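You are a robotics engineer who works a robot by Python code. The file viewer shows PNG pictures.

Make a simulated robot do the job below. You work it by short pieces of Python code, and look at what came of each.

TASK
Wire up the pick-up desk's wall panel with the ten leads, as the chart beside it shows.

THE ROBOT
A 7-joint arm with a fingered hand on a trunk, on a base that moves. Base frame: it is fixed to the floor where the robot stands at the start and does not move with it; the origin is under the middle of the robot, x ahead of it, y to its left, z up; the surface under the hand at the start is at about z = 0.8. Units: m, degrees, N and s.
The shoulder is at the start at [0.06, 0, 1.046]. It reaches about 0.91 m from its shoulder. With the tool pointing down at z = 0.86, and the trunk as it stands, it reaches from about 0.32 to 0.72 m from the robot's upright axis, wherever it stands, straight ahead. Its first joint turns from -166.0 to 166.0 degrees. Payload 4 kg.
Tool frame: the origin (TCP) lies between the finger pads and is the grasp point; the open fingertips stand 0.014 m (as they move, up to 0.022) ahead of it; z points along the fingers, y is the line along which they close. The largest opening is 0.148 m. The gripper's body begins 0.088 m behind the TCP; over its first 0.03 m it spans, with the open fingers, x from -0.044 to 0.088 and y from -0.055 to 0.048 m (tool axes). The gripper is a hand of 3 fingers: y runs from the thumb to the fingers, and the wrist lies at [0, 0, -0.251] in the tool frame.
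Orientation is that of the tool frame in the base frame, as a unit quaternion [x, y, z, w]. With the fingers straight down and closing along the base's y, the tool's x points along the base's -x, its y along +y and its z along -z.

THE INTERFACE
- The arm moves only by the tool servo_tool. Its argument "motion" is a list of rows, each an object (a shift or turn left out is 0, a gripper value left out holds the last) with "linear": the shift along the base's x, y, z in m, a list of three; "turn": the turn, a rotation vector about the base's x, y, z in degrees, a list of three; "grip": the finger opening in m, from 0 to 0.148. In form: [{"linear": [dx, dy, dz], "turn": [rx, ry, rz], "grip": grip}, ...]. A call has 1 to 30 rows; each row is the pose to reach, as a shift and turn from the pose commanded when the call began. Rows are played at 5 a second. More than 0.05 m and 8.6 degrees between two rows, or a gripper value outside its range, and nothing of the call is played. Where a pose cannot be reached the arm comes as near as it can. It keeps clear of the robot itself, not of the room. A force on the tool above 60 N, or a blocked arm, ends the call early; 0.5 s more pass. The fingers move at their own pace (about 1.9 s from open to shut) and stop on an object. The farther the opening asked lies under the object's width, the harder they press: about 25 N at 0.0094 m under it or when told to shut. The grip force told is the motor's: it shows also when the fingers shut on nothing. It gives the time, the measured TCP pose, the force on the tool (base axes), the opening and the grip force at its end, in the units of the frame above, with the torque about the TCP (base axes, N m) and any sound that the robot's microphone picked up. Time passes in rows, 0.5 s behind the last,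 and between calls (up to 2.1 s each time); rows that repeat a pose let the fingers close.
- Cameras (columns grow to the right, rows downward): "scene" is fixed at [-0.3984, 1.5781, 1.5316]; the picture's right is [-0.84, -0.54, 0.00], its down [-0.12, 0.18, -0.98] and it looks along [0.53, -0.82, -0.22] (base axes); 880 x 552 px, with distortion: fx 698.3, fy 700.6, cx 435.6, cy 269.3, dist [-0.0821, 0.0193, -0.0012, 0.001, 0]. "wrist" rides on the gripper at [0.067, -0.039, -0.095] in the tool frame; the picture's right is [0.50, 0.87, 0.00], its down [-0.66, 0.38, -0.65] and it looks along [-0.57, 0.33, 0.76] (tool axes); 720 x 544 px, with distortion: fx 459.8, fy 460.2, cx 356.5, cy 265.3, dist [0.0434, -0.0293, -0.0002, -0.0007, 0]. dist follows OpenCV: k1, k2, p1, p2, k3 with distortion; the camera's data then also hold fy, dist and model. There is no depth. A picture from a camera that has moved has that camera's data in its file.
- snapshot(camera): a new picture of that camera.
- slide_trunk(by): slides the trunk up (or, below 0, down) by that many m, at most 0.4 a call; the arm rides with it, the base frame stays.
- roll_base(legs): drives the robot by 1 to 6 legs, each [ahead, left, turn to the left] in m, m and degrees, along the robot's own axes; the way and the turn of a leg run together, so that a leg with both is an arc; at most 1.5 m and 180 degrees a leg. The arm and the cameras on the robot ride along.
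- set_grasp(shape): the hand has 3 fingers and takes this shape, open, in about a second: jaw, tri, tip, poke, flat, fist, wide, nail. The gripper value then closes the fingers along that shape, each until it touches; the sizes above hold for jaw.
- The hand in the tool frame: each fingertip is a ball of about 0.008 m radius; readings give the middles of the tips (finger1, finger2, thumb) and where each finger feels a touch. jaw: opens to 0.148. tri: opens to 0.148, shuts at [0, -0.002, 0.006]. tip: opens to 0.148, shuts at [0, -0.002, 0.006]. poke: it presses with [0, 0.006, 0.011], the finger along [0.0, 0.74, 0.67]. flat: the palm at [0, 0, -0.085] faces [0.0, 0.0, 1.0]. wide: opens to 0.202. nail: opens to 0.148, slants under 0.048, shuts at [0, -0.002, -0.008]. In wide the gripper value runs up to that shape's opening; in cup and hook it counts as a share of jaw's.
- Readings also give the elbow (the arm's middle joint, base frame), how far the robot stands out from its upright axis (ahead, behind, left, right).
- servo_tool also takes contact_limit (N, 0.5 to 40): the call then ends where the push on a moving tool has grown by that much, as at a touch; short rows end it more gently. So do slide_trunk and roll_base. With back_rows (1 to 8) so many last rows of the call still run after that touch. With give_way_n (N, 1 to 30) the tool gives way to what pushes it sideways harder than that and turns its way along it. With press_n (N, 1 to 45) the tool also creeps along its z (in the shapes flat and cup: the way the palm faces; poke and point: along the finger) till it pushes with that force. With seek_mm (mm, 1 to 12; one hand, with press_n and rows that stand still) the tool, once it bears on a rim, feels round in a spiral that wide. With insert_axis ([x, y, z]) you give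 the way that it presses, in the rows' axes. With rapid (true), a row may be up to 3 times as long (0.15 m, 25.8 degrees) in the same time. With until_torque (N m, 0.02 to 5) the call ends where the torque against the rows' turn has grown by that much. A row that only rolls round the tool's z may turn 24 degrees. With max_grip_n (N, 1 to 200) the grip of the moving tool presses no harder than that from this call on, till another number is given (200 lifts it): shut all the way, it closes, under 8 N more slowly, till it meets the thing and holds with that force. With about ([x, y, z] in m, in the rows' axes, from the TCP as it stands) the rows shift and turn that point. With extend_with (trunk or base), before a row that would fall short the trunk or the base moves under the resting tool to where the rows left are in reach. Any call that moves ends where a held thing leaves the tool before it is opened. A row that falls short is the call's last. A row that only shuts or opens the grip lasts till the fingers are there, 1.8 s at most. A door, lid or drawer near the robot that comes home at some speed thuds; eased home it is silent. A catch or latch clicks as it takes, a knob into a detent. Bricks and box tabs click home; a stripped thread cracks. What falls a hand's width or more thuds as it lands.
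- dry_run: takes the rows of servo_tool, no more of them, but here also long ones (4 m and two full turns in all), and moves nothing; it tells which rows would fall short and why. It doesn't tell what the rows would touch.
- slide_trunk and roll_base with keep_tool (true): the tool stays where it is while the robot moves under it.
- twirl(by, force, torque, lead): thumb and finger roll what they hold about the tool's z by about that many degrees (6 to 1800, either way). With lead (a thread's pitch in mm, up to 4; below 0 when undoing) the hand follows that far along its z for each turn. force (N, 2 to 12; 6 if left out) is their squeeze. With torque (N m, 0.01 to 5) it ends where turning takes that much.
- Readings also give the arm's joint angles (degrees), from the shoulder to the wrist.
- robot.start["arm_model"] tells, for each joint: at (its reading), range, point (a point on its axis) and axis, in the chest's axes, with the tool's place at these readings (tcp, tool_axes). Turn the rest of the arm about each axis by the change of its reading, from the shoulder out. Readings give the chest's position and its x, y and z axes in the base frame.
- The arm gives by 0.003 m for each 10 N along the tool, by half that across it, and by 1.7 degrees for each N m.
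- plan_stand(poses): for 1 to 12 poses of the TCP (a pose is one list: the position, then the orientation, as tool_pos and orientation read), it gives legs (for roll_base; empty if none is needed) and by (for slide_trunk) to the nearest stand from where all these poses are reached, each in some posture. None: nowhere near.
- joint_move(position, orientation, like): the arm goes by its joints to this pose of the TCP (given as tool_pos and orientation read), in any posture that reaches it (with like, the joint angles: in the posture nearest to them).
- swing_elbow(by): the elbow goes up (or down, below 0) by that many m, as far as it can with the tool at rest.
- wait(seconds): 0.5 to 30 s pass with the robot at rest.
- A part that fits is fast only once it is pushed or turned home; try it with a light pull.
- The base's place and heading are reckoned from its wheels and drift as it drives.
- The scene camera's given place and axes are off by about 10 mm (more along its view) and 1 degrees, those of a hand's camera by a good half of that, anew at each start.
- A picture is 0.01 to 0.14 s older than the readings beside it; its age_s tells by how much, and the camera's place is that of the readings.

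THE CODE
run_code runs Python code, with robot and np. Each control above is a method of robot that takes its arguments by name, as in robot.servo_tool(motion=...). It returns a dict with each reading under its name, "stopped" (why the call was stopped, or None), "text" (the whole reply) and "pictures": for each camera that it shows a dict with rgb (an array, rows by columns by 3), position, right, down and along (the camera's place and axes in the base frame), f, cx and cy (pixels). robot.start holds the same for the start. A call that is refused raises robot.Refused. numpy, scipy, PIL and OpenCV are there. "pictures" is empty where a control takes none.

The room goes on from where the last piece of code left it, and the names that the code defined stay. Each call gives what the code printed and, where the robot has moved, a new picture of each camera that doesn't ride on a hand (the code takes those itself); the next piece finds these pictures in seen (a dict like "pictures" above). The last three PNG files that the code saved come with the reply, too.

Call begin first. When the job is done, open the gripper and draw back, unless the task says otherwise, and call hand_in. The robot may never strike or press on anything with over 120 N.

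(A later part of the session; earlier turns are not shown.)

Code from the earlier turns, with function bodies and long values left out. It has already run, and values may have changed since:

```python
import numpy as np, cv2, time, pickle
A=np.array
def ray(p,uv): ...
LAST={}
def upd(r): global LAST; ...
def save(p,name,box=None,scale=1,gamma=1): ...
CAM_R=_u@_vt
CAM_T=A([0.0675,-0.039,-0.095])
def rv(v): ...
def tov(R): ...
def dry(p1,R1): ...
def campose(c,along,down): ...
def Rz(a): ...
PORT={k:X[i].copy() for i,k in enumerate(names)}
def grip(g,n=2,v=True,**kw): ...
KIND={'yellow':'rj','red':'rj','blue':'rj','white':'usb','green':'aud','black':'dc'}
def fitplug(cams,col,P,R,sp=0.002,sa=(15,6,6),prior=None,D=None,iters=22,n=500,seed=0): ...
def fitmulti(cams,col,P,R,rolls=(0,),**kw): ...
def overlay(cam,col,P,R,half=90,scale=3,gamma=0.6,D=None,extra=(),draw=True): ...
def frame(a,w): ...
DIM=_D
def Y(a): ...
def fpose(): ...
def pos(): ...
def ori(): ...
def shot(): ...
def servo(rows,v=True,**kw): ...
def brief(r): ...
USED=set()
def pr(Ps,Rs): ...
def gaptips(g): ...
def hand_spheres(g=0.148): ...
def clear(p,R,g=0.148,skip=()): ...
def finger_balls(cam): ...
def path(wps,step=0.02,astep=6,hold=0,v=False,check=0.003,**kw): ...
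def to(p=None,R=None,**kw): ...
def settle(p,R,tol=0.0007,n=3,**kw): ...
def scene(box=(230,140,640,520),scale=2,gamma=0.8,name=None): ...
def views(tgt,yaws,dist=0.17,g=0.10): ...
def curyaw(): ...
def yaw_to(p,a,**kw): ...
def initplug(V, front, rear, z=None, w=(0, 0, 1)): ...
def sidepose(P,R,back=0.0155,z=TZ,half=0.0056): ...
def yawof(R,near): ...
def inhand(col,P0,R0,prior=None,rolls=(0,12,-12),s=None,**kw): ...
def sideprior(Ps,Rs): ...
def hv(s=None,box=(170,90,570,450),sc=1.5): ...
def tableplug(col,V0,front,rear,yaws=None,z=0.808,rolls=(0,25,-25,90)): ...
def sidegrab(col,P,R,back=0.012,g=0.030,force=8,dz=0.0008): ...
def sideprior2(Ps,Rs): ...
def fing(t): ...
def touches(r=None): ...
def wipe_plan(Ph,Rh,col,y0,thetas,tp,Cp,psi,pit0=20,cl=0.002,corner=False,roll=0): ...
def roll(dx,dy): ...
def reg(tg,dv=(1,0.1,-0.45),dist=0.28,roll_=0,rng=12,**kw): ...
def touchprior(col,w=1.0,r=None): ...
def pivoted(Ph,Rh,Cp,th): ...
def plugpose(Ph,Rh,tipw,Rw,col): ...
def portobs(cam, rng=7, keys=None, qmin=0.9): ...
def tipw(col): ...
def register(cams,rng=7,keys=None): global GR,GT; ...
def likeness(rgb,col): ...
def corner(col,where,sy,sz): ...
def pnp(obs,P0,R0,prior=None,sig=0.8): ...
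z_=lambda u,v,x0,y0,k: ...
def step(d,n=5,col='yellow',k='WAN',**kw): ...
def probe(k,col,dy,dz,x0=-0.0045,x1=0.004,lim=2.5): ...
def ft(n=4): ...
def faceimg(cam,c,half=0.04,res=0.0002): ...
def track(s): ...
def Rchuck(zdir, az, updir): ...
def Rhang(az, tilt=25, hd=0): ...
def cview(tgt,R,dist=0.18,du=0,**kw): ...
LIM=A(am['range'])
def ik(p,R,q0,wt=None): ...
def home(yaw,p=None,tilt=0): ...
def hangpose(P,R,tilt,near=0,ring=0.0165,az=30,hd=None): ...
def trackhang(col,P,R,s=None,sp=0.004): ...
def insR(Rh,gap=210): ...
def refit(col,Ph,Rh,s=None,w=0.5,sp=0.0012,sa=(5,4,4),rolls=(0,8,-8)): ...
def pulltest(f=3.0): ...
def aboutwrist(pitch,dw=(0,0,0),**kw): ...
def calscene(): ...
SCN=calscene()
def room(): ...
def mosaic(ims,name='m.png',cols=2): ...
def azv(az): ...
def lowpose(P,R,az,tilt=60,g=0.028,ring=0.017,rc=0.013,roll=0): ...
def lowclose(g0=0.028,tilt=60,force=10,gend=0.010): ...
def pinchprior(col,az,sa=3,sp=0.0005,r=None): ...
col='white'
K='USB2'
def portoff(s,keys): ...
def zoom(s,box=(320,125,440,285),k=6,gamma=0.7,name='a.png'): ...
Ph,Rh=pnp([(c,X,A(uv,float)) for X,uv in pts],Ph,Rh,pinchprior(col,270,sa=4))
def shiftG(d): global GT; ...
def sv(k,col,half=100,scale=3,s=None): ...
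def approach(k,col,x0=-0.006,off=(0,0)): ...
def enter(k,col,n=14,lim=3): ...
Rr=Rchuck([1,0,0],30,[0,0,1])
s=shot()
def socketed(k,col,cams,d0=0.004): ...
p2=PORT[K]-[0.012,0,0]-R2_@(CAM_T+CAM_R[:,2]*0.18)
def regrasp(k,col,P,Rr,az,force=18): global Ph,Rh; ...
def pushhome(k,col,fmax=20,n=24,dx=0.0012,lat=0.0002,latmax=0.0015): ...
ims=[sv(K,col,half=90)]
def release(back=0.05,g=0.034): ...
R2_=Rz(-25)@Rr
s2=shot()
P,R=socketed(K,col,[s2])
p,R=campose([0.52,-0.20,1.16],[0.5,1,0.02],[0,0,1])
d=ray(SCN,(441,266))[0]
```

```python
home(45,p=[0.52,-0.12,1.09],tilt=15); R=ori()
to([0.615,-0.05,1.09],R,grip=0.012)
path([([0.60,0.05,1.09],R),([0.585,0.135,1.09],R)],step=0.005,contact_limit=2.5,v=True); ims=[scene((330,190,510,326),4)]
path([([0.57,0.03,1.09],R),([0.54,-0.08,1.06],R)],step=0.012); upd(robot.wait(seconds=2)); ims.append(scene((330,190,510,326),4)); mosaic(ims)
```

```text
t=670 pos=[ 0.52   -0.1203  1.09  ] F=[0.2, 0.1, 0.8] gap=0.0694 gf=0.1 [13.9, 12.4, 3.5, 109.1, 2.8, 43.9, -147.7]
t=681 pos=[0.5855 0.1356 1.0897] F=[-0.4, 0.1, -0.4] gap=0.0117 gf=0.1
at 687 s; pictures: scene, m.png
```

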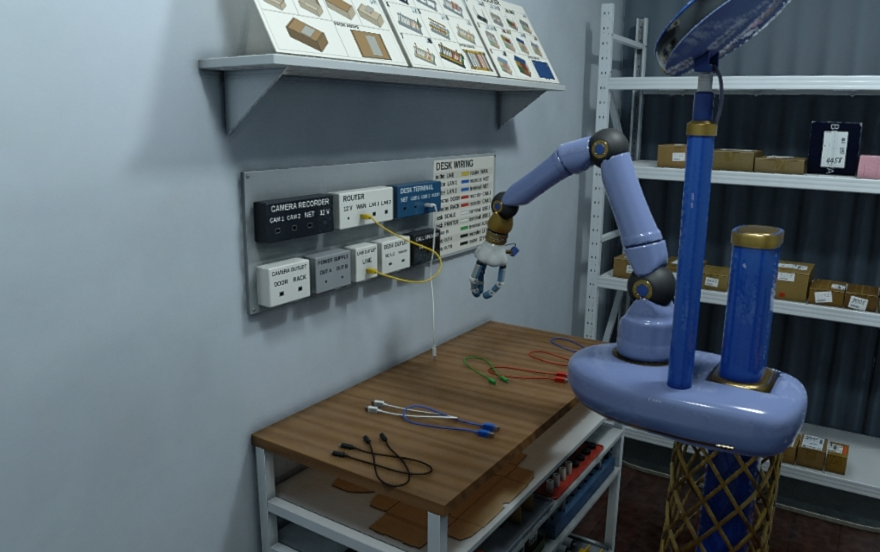

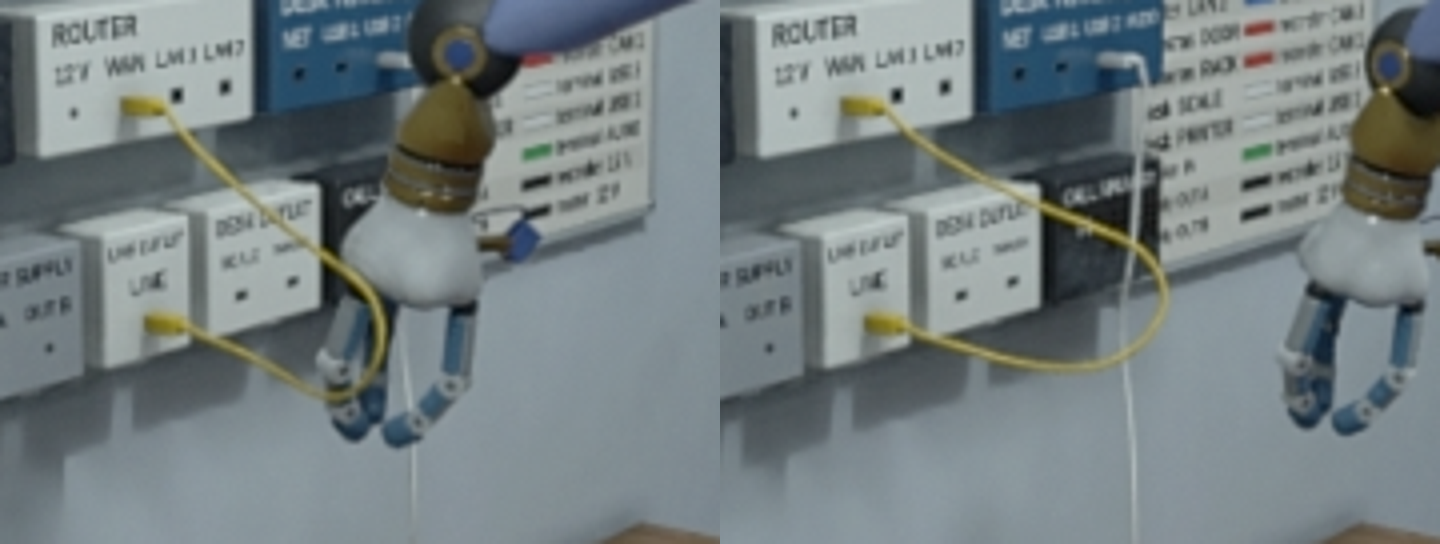

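```python
import inspect
names=['home','cview','views','Rhang','initplug','fitmulti','hangpose','trackhang','refit','insR','plugpose','approach','enter','pushhome','pulltest','release','aboutwrist','regrasp','reg','roll','path','to','grip','jm','ik','lowpose','lowclose','pnp','corner','pinchprior','zoom','overlay','portoff','shiftG','portobs','socketed','Rchuck','scene','mosaic','tipw','inhand','sv','hv']
col='white'
print(pos(),LAST['finger_gap'])
tg=A([0.715,-0.11,0.84])
V=[]
for h in (-45,10):
    V.append(cview(tg,Rhang(30,35,h),0.19,grip=0.09))
mosaic([save(v,None,None,1.3,0.7) if False else hv(v,(60,0,720,544),1.3) for v in V])
```

```text
[ 0.5391 -0.0792  1.0603] 0.0117
at 692 s; pictures: scene, m.png
```

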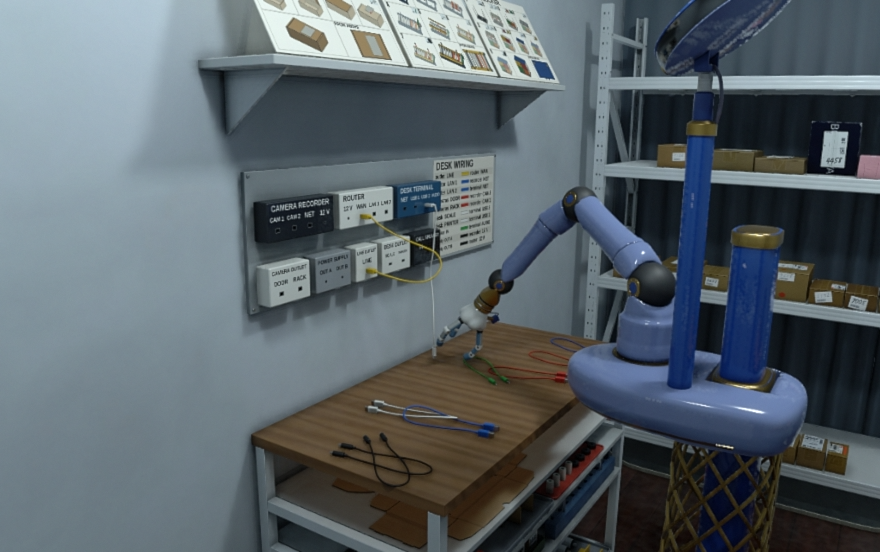

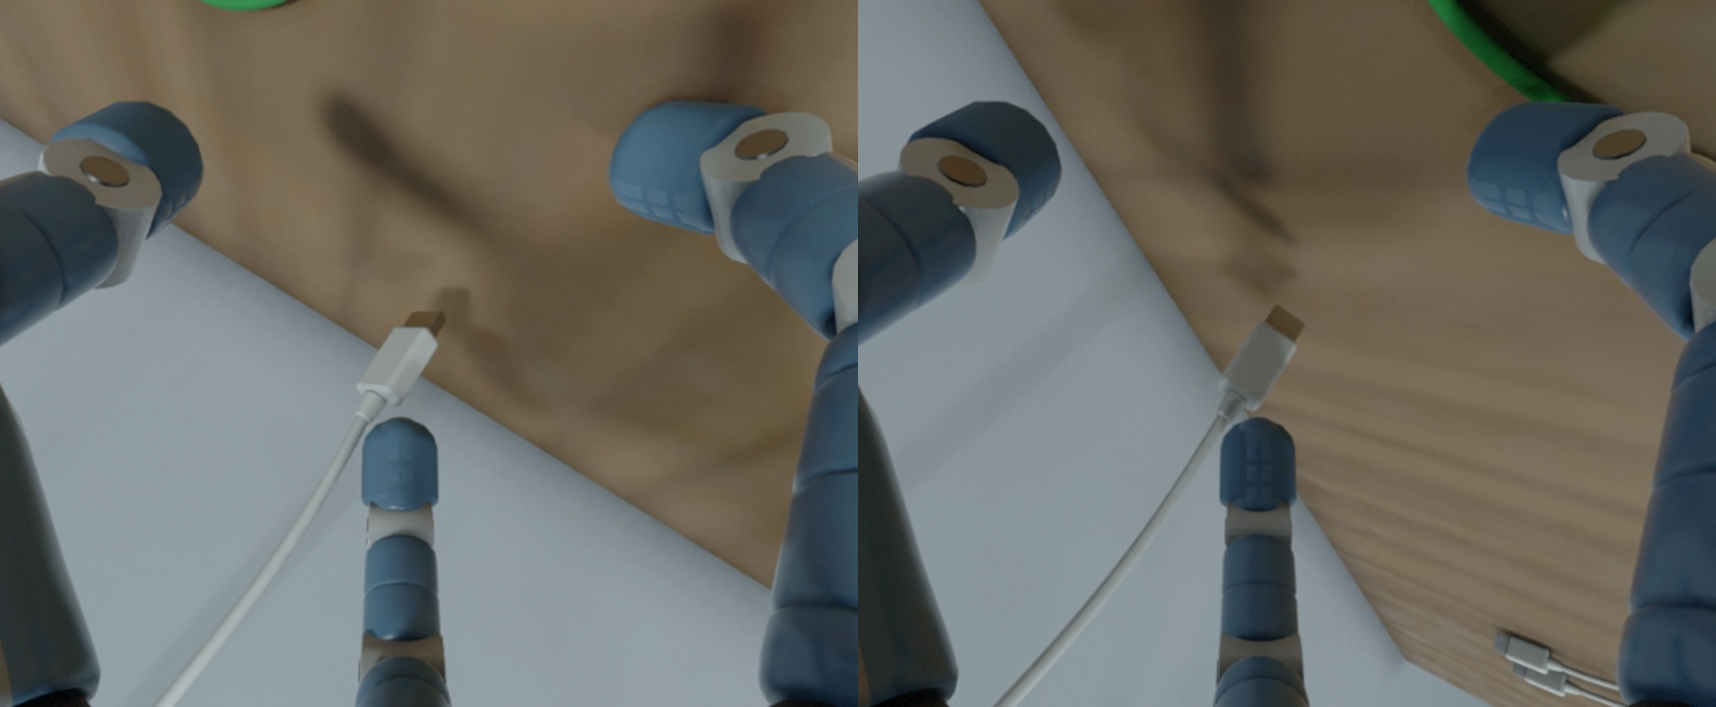

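```python
P,R=initplug(V,[(380,261),(382,258)],[(351,301),(356,302)],w=(0,1,0)); print(P,R[:,0])
P,R,s_,n=fitmulti(V,col,P,R,rolls=(0,30,60,90,120,150),sp=0.003); print(P,R.round(2),s_/n)
mosaic([overlay(v,col,P,R) for v in V])
print(hangpose(P,R,26))
```

```text
[ 0.7111 -0.1044  0.8313] [ 0.0745  0.0322 -0.9967]
[ 0.7104 -0.1048  0.8319] [[-0.01  0.8  -0.59]
 [ 0.01 -0.59 -0.8 ]
 [-1.   -0.01 -0.  ]] 0.4401948617997502
(array([ 0.7098, -0.1061,  0.8539]), array([[-0.0594, -0.9637,  0.2601],
       [-0.9232,  0.1521,  0.3529],
       [-0.3796, -0.2192, -0.8988]]), np.float64(53.603258766015884))
at 692 s; pictures: m.png
```

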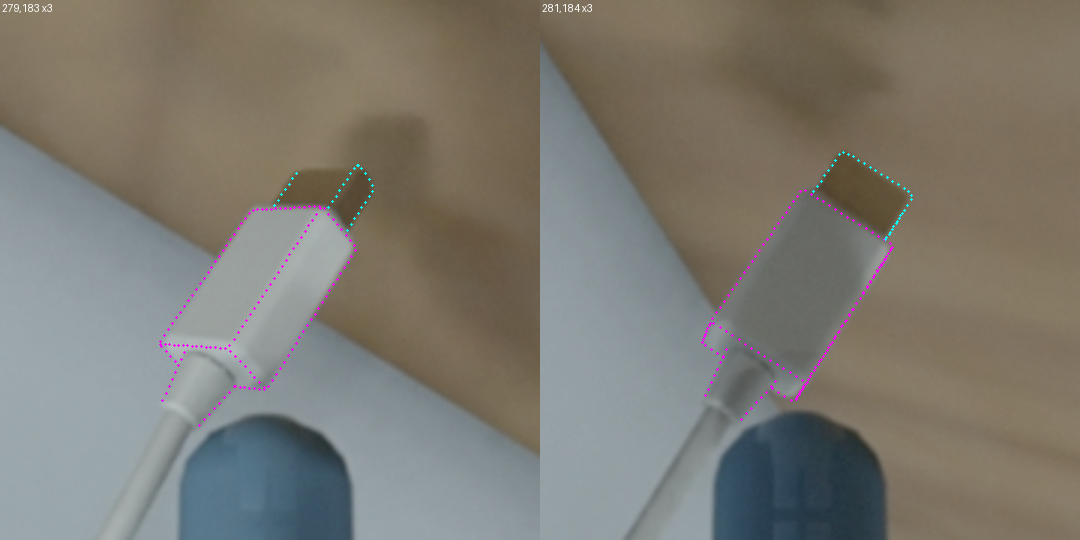

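```python
pg,Rg,h=hangpose(P,R,26)
hd=A([np.cos(np.radians(h)),np.sin(np.radians(h)),0])
to(pg-0.06*hd+[0,0,0.005],Rg,grip=0.044,hold=1)
to(pg-0.025*hd,Rg,step=0.01,hold=2,contact_limit=2.5)
P,R,s1=trackhang(col,P,R)
pg,Rg,h=hangpose(P,R,26,near=h); print(pg,h)
to(pg,Rg,step=0.006,hold=2,contact_limit=2.5,grip=0.04); settle(pg,Rg)
P2,R2,s2=trackhang(col,P,R)
print(LAST['joint angles'] if 'joint angles' in LAST else [k for k in LAST])
mosaic([overlay(s1,col,P,R,half=130,scale=2.4),overlay(s2,col,P2,R2,half=130,scale=2.4)])
```

```text
hang [ 0.71   -0.1045  0.8313] [-0.01 -0.07 -1.  ] [ 0.55 -0.83  0.05] 0.37
[ 0.7091 -0.104   0.8532] 33.22983055785713
hang [ 0.7115 -0.103   0.8313] [ 0.01  0.02 -1.  ] [ 0.91 -0.41 -0.  ] 0.33
[39.5, 74.2, 52.3, 72.6, -50.4, 36.6, -140.5]
at 699 s; pictures: scene, m.png
```

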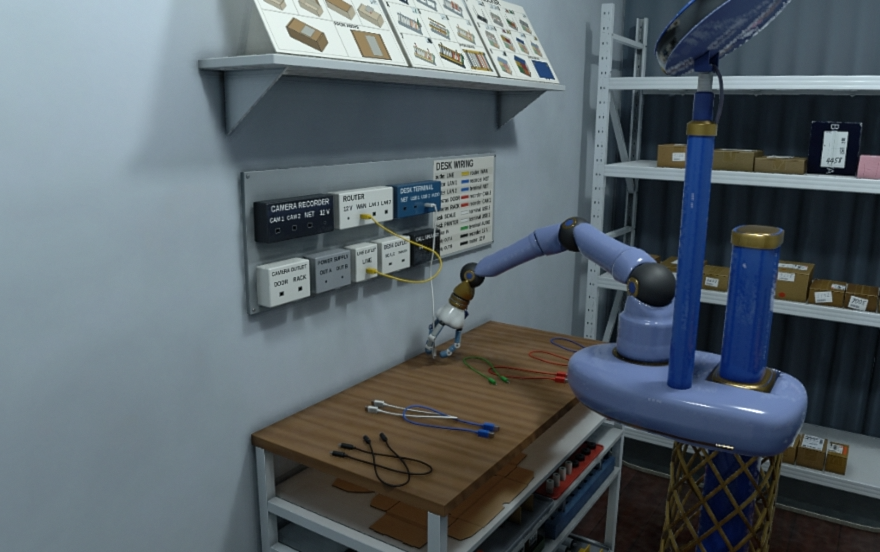

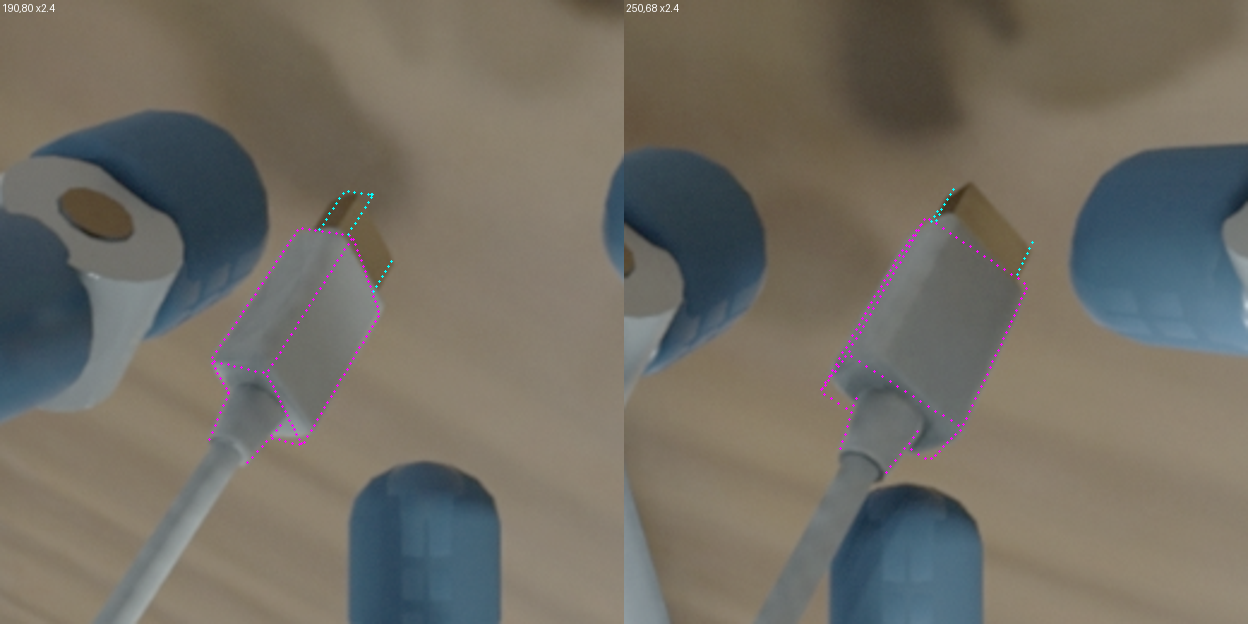

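```python
P=A([0.7108,-0.1040,0.8315]); R=frame([0,0,-1],[np.sin(np.radians(49)),-np.cos(np.radians(49)),0])
pg,Rg,h=hangpose(P,R,26,near=50); print(pg,h)
to(pg,Rg,step=0.006,astep=4,hold=2); settle(pg,Rg)
s=shot(); im0=overlay(s,col,P,R,half=130,scale=2.4)
grip(0,n=3,max_grip_n=12)
p,Q=fpose()
Ph=A([0,0,0.022])+azv(30)*0.0012; Rh=frame([0,0,1],np.cross(azv(30),[0,0,1]))
Ph,Rh,c=refit(col,Ph,Rh)
print(touches())
mosaic([im0,overlay(c,col,Ph,Rh,half=80,scale=3.9),overlay(c,col,Ph,Rh,half=80,scale=3.9,draw=False)],cols=3)
```

```text
[ 0.7099 -0.105   0.8535] 49.0
t=704 pos=[ 0.7096 -0.1041  0.8534] F=[-0.14, -0.05, -0.11] gap=0.0123 gf=11.6 touch:[[.0082,.002,.0051],[-.0065,.003,.0031],[.0035,-.0052,.0043]]
in hand [0.0031 0.0025 0.0201] [0.121 0.083 0.989] [ 0.847 -0.527 -0.059] 0.33
[array([0.0082, 0.002 , 0.0051]), array([-0.0065,  0.003 ,  0.0031]), array([ 0.0035, -0.0052,  0.0043])]
at 704 s; pictures: scene, m.png
```

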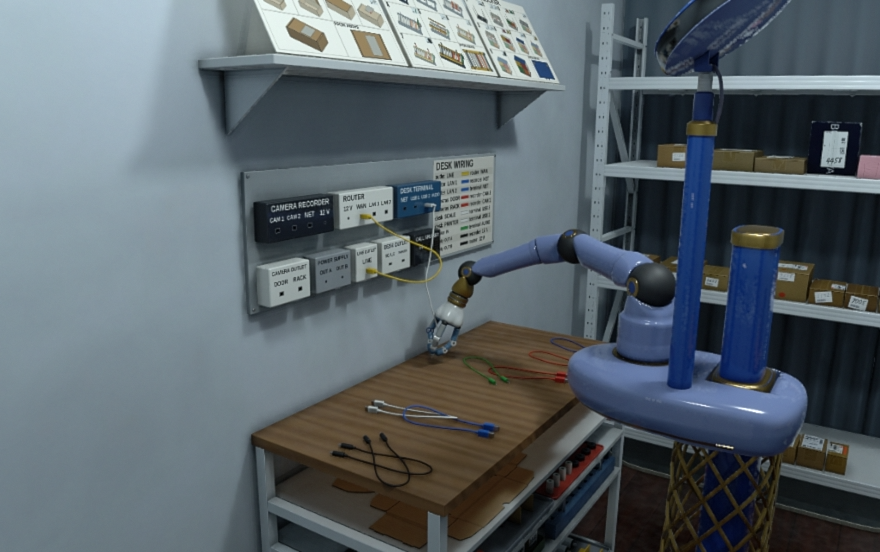

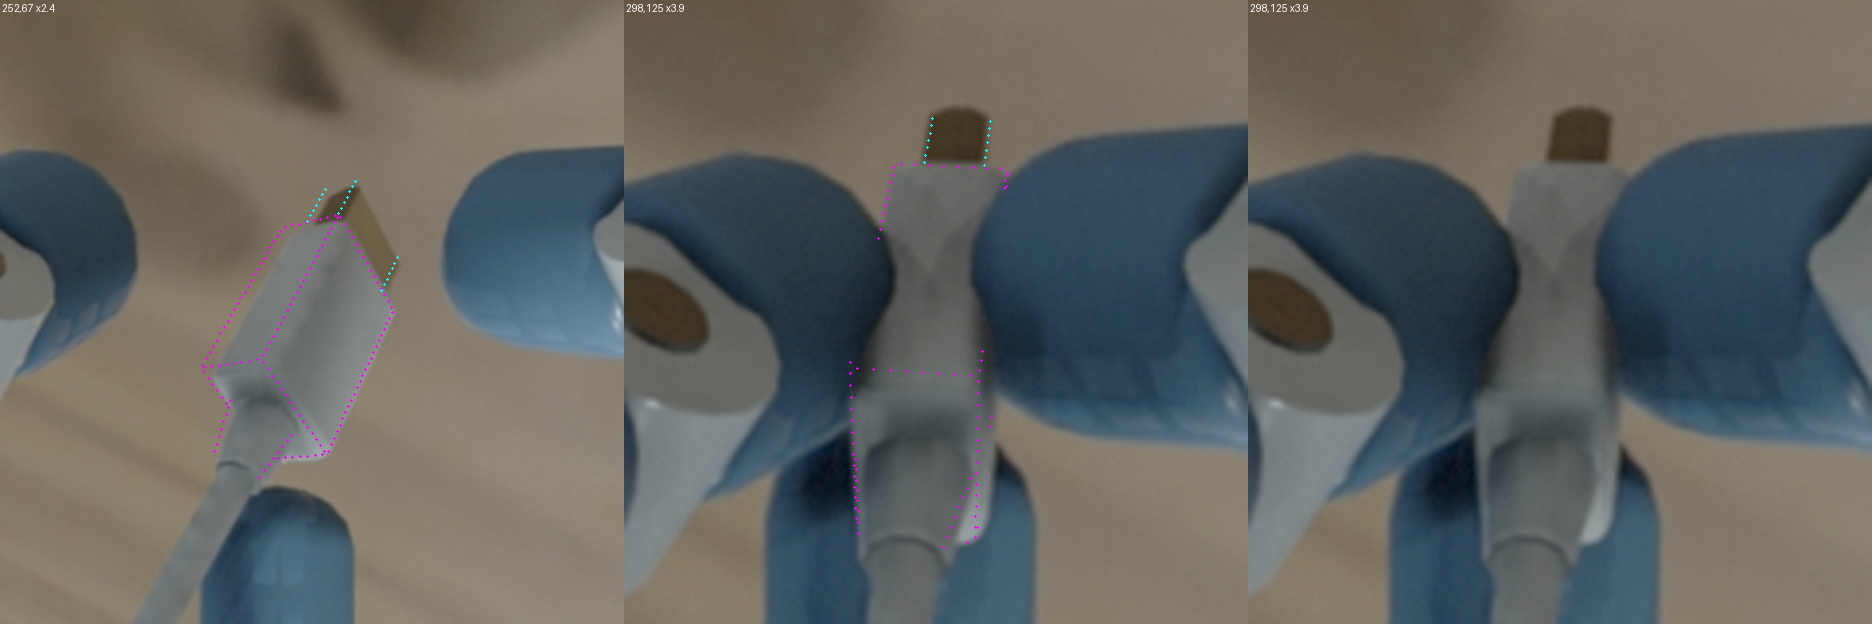

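```python
grip(0,n=1,max_grip_n=16)
Rw=max((frame([1,0,0],[0,sg,0]) for sg in(1,-1)),key=lambda Rw:(Rw@Rh.T@azv(210))[2])
p,R=plugpose(Ph,Rh,PORT['SCALE']+[-0.035,-0.10,0],Rw,col); print(p,R.round(2))
p0,R0=fpose()
from scipy.spatial.transform import Rotation as Rot
def slerp(Ra,Rb,t): return rv(tov(Rb@Ra.T)*t)@Ra
wps=[(A([0.68,-0.10,0.92]),R0),(A([0.66,-0.08,1.02]),slerp(R0,R,0.4)),(A([0.67,-0.06,1.10]),slerp(R0,R,0.8)),(p,R)]
r=path(wps,hold=2,contact_limit=6,v=True); print(LAST['joint angles'])
s=shot()
mosaic([hv(s,(0,0,720,544),1.2),scene((230,140,640,420),2.2)])
```

```text
t=704 pos=[ 0.7096 -0.1042  0.8534] F=[-0.44, -0.19, -0.39] gap=0.0118 gf=16.3 touch:[[.0078,.0016,.0044],[-.0048,.003,.0036],[.0026,-.0045,.0037]]
[ 0.682  -0.0391  1.1359] [[ 0.12  0.08  0.99]
 [-0.85  0.53  0.06]
 [-0.52 -0.85  0.13]]
t=717 pos=[ 0.6826 -0.0405  1.1347] F=[-0.05, -0.57, 0.19] gap=0.0106 gf=16.0 touch:[[.0081,.0029,.0056],[-.0026,.0013,.0029],[.0023,-.0063,.0041]]
[21.9, 40.0, 23.2, 123.4, -9.7, -77.0, -159.8]
at 717 s; pictures: scene, m.png
```

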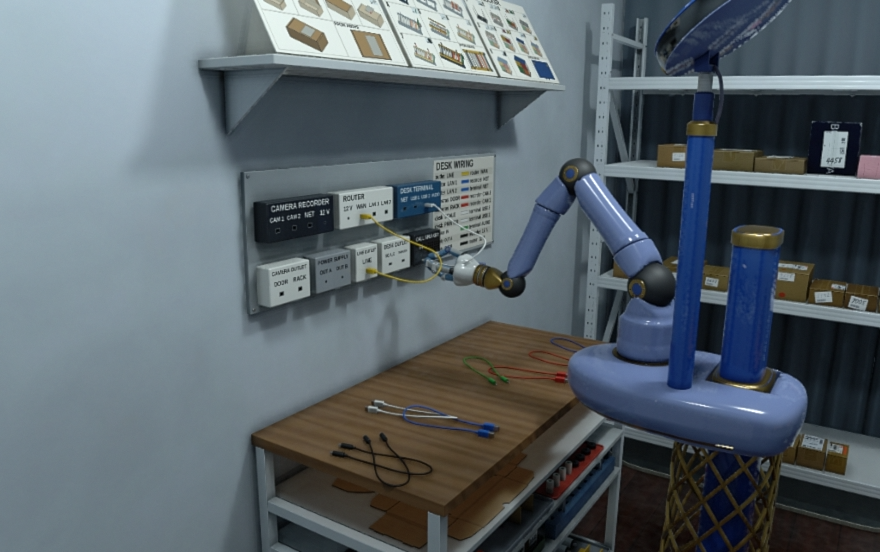

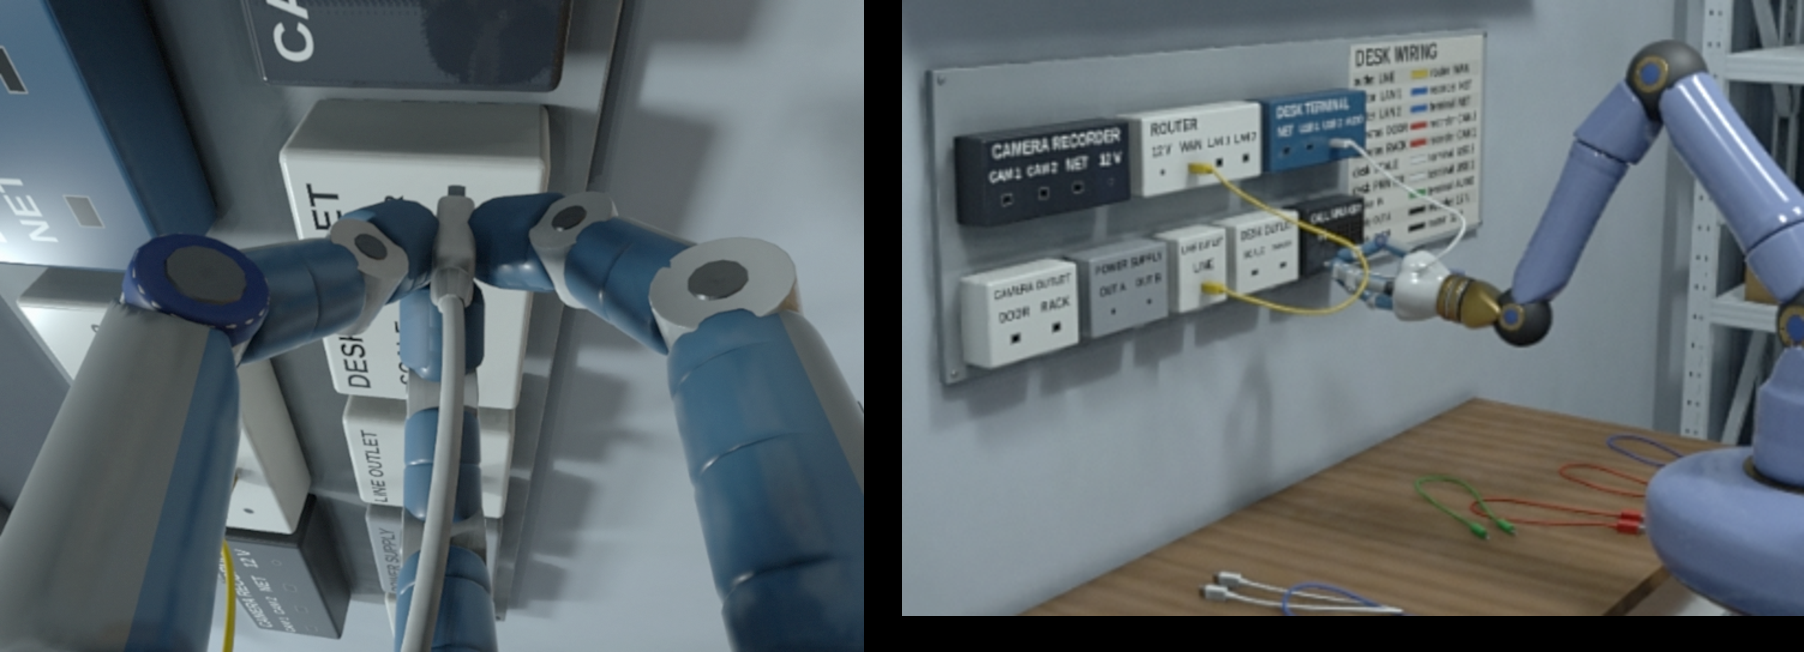

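```python
print(LIM.T)
r=to(pos()+[0,0.10,0],step=0.01,hold=2,contact_limit=4,v=True); print(LAST['joint angles'])
s=shot(); 
Ph1,Rh1,c=refit(col,Ph+azv(330)*0.003,Rh,s=s,sp=0.002)
z=zoom(s,(320,125,440,285),5,name=None)
mosaic([overlay(c,col,Ph1,Rh1,half=80,scale=5),z,scene((230,140,640,420),2.2),hv(s,(0,0,720,544),1.1)])
```

```text
[[-164.  -84. -147.    2. -164. -115. -172.]
 [ 164.  118.  147.  147.  164.  115.  172.]]
t=722 pos=[0.6806 0.0589 1.1368] F=[-0.37, -0.29, 0.05] gap=0.0105 gf=15.6 touch:[[.0073,.0039,.005],[-.0025,.0011,.0029],[.0022,-.0049,.0044]]
[0.7, 39.0, 16.3, 121.9, 6.6, -79.0, -160.9]
in hand [ 0.0054 -0.0001  0.0159] [0.028 0.058 0.998] [ 0.854 -0.521  0.006] 0.34
at 722 s; pictures: scene, m.png
```

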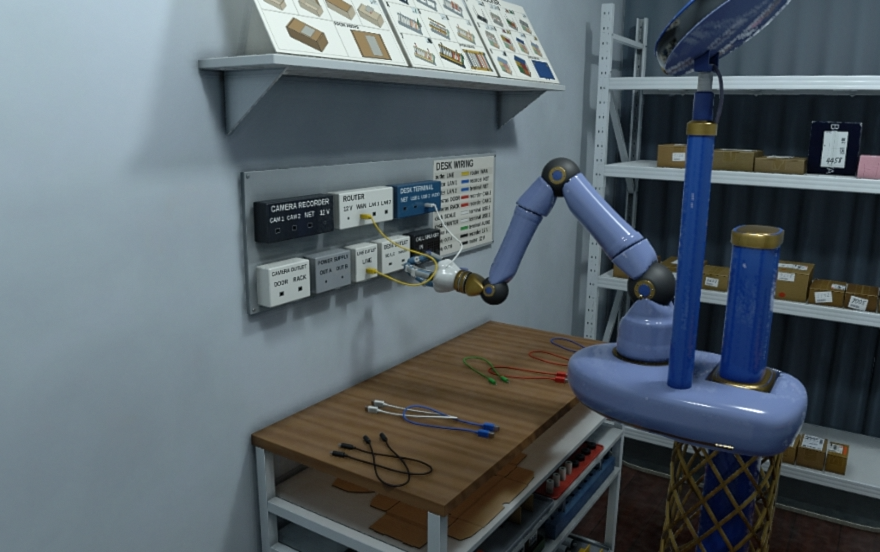

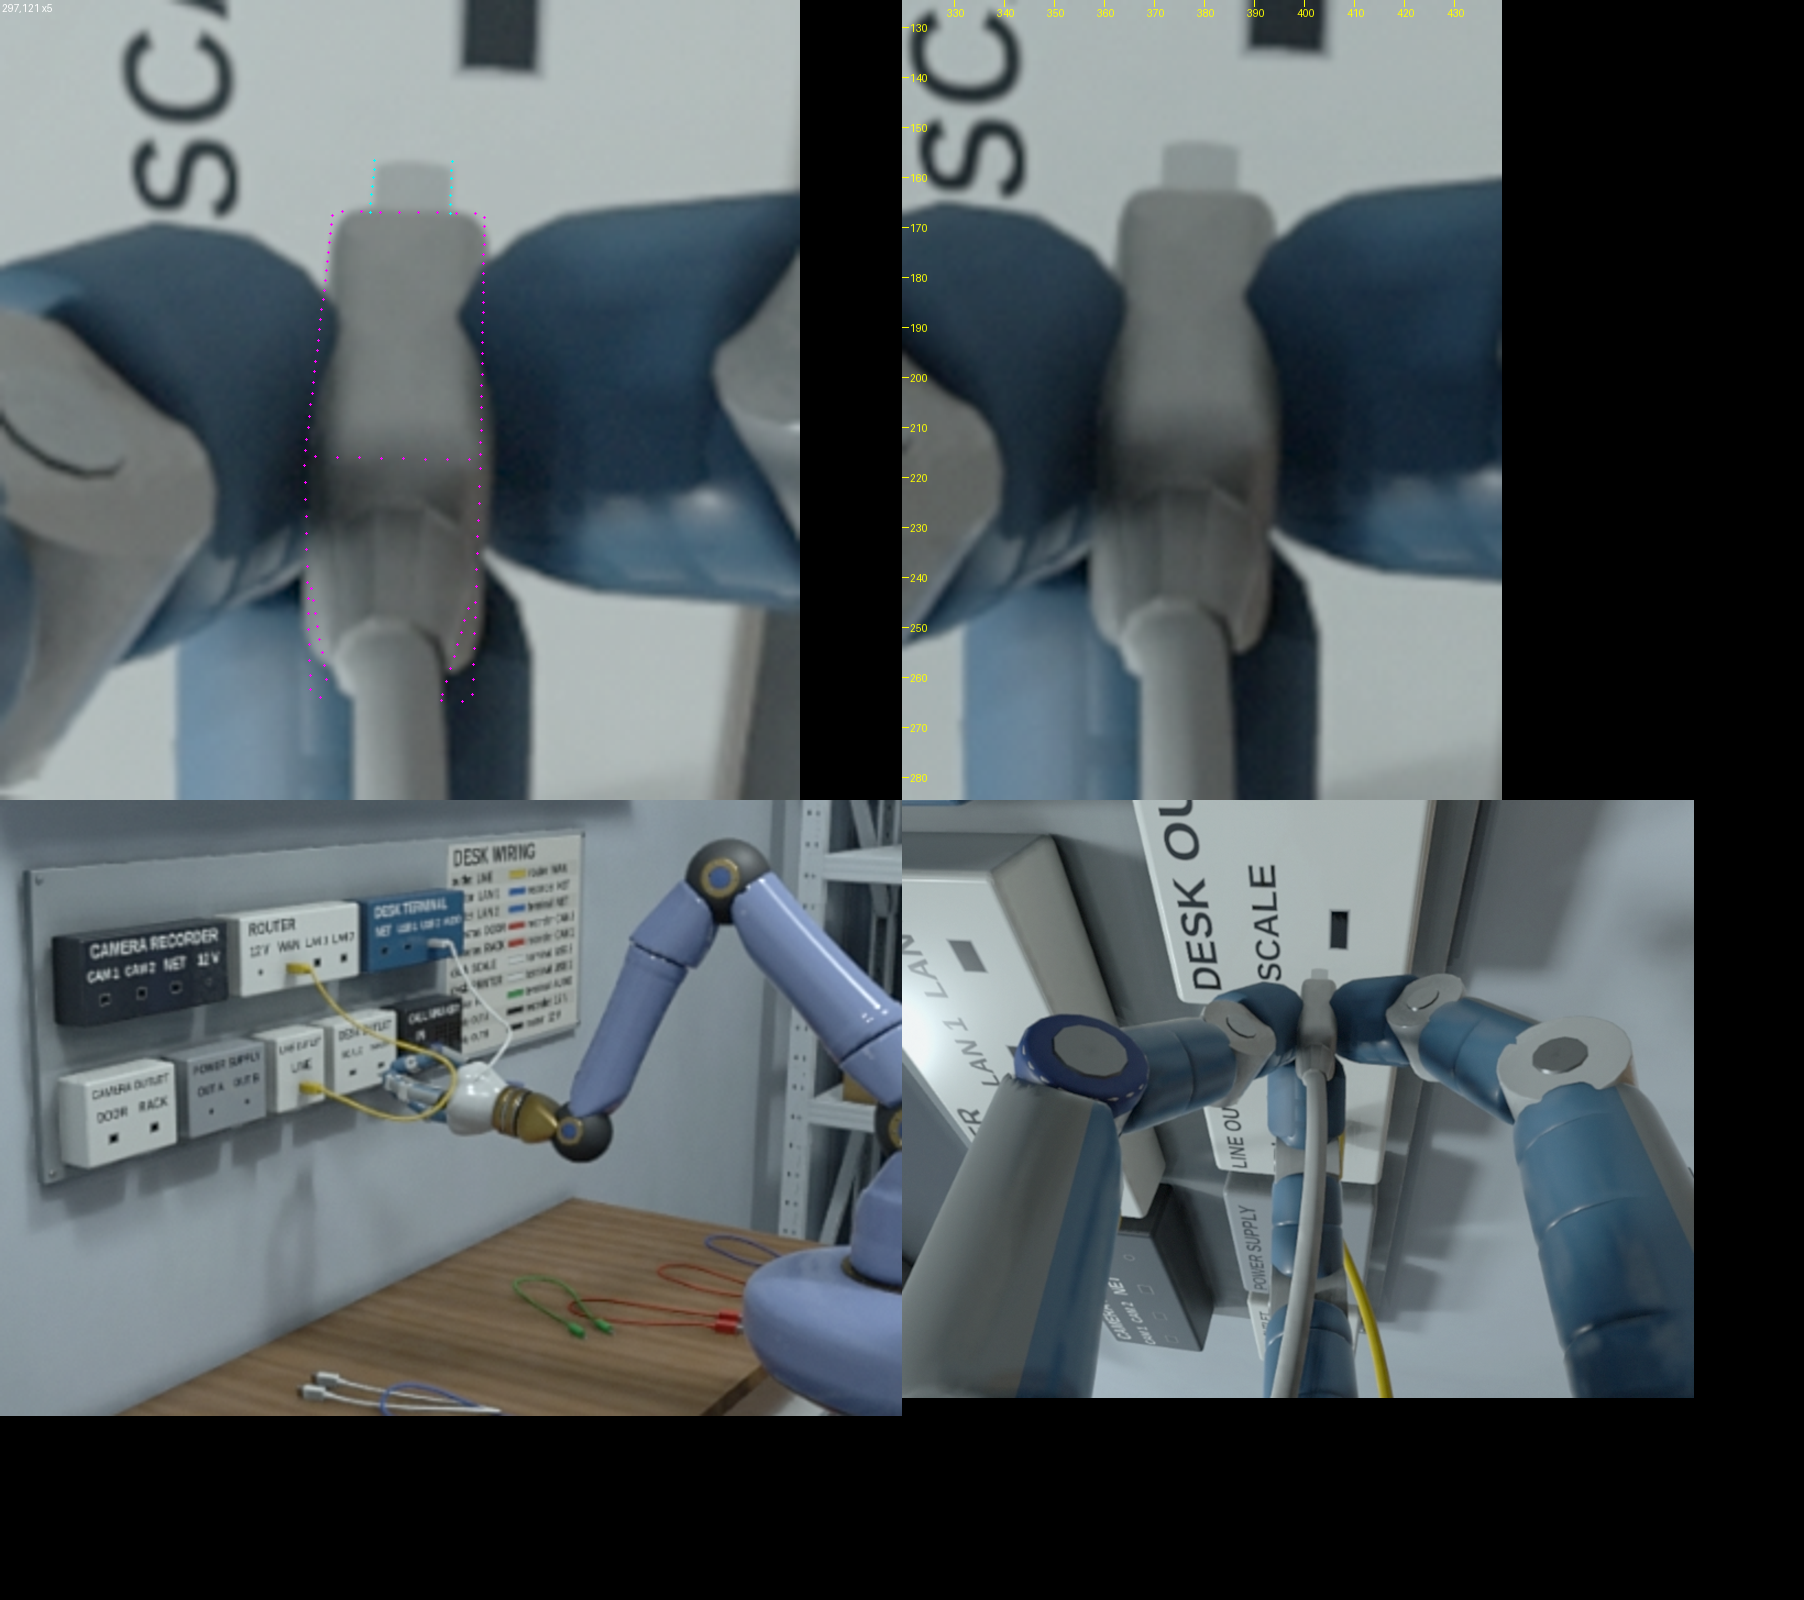

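```python
K='SCALE'
d=portoff(s,['SCALE','LAN2','LAN1'])
if K in d: shiftG(d[K])
Ph,Rh=Ph1,Rh1
approach(K,col,x0=-0.008)
s=shot(); im1=sv(K,col,s=s,half=70,scale=5)
t=enter(K,col,n=13,lim=2.5); print(brief(LAST))
s=shot(); im2=sv(K,col,s=s,half=70,scale=5)
mosaic([im1,im2])
```

```text
port offsets {'SCALE': array([-0.6, -0.4])}
tip-port [-6.7  0.1  0. ]
t=726 pos=[0.7207 0.0659 1.1361] F=[-0.7, 1.0, -0.2] gap=0.0100 gf=16.4 STOPPED: stopped in row 9: the force on the tool changed by as much as was asked touch:[[.0081,.002,.0054],[-.0037,.0007,.0029],[.0019,-.0055,.0049]]
tip-port [-0.7  0.3 -0.3]
t=726 pos=[0.7207 0.0659 1.1361] F=[-0.7, 1.0, -0.2] gap=0.0100 gf=16.4 STOPPED: stopped in row 9: the force on the tool changed by as much as was asked touch:[[.0081,.002,.0054],[-.0037,.0007,.0029],[.0019,-.0055,.0049]]
at 726 s; pictures: scene, m.png
```

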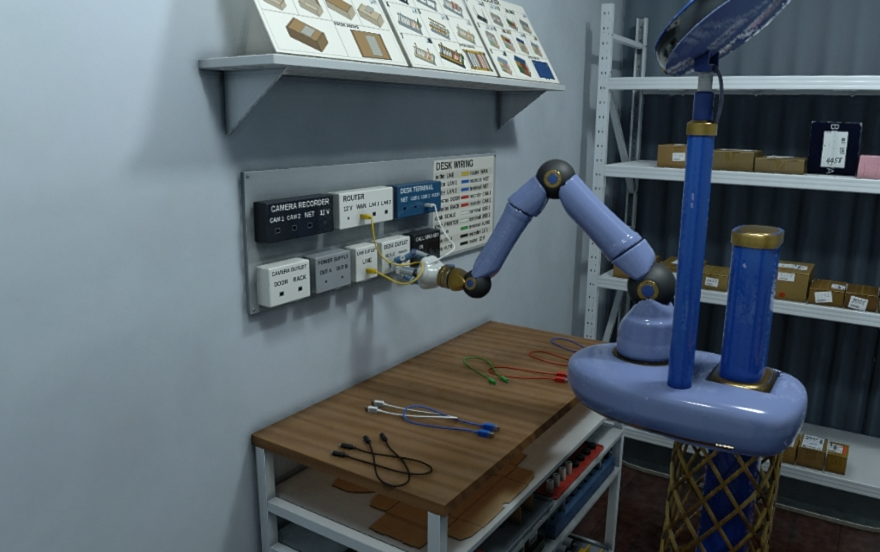

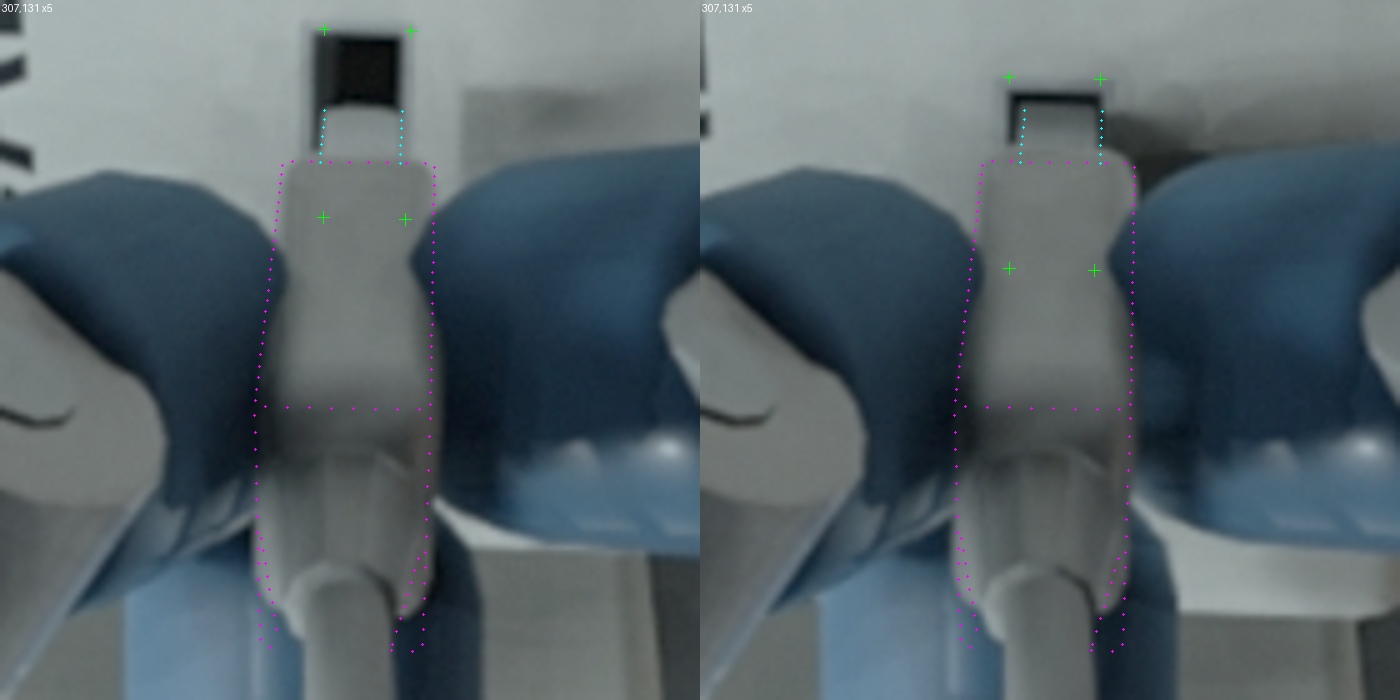

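```python
pushhome(K,col,fmax=6,n=8,dx=0.001)
s=shot(); im2=sv(K,col,s=s,half=70,scale=5); im2.save('a.png')
```

```text
-0.5:3(0.1,0.8) | 1.3:4(-0.4,0.2) | 1.5:5(0.2,-0.3) | 1.0:6(0.1,-0.2)
t=729 pos=[0.7225 0.0655 1.1365] F=[-6.2, 0.13, -0.2] gap=0.0105 gf=16.2 touch:[[.0076,.0014,.0052],[-.0025,.0017,.0029],[.0017,-.0055,.0035]]
at 729 s; pictures: scene, a.png
```

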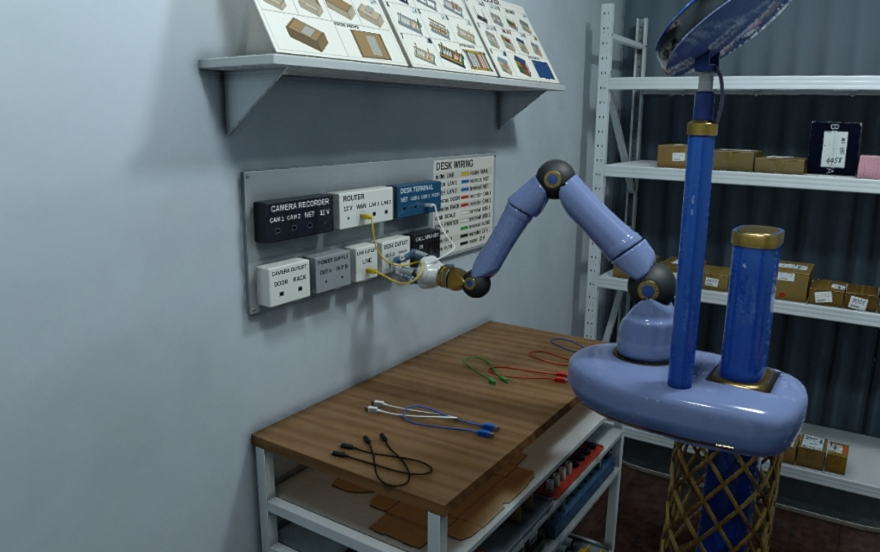

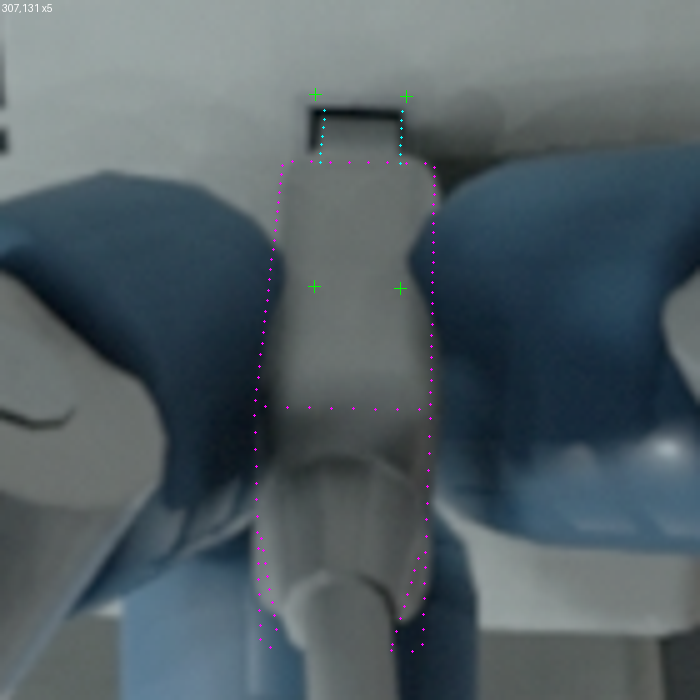

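```python
ok=pushhome(K,col,fmax=11,n=16,dx=0.0012)
s=shot(); im2=sv(K,col,s=s,half=70,scale=5); im2.save('a.png')
```

```text
2.6:7(0.3,0.0) | 3.1:8(-0.2,-0.1) | 3.5:10(-0.0,0.0) | 4.0:11(0.0,-0.7)
t=734 pos=[0.7255 0.0648 1.1361] F=[-11.43, 0.01, -0.65] gap=0.0114 gf=16.5 touch:[[.0078,.0023,.0055],[-.0036,-.0004,.0035],[.0022,-.0051,.0029]]
at 734 s; pictures: scene, a.png
```

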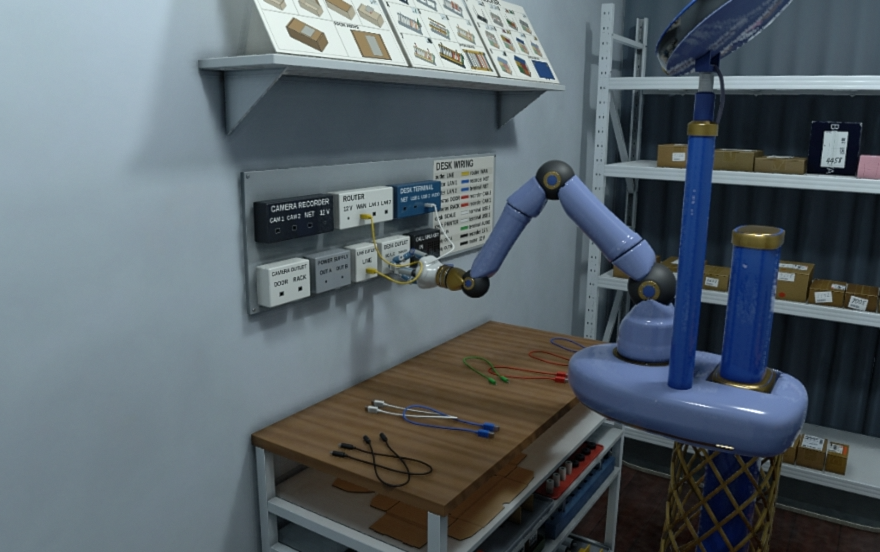

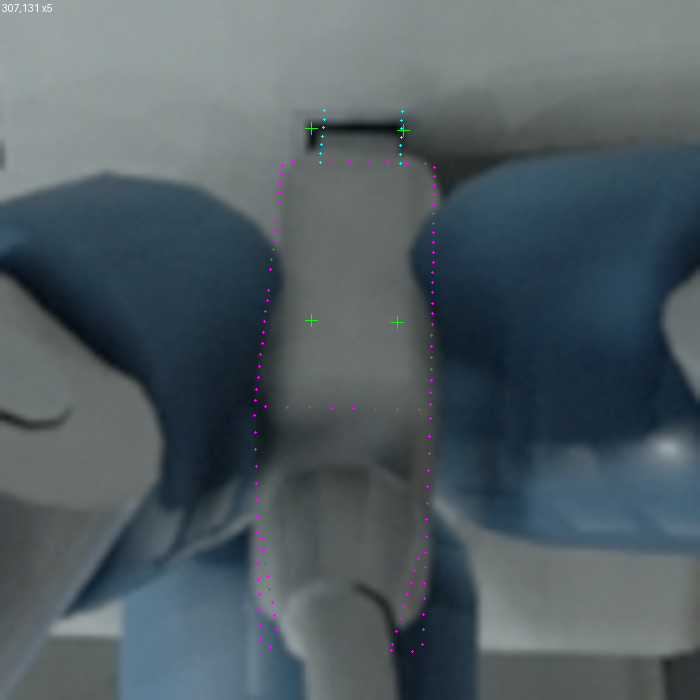

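```python
grip(0,n=1,max_grip_n=20)
ok=pushhome(K,col,fmax=17,n=12,dx=0.0012)
s=shot(); im2=sv(K,col,s=s,half=70,scale=5); im2.save('a.png')
```

```text
t=734 pos=[0.7256 0.0647 1.1358] F=[-10.93, 0.64, -0.46] gap=0.0116 gf=20.3 touch:[[.0076,.0019,.005],[-.0021,.0014,.0021],[.0026,-.0054,.0044]]
6.5:10(-0.6,-0.4) | 7.5:9(-0.2,-0.1) heard: snap
t=736 pos=[0.7289 0.0657 1.1354] F=[-9.23, -0.21, -0.14] gap=0.0114 gf=20.3 touch:[[.0077,.0019,.0053],[-.002,.0004,.0024],[.0023,-.0053,.0051]] | heard: snap
at 736 s; pictures: scene, a.png
```

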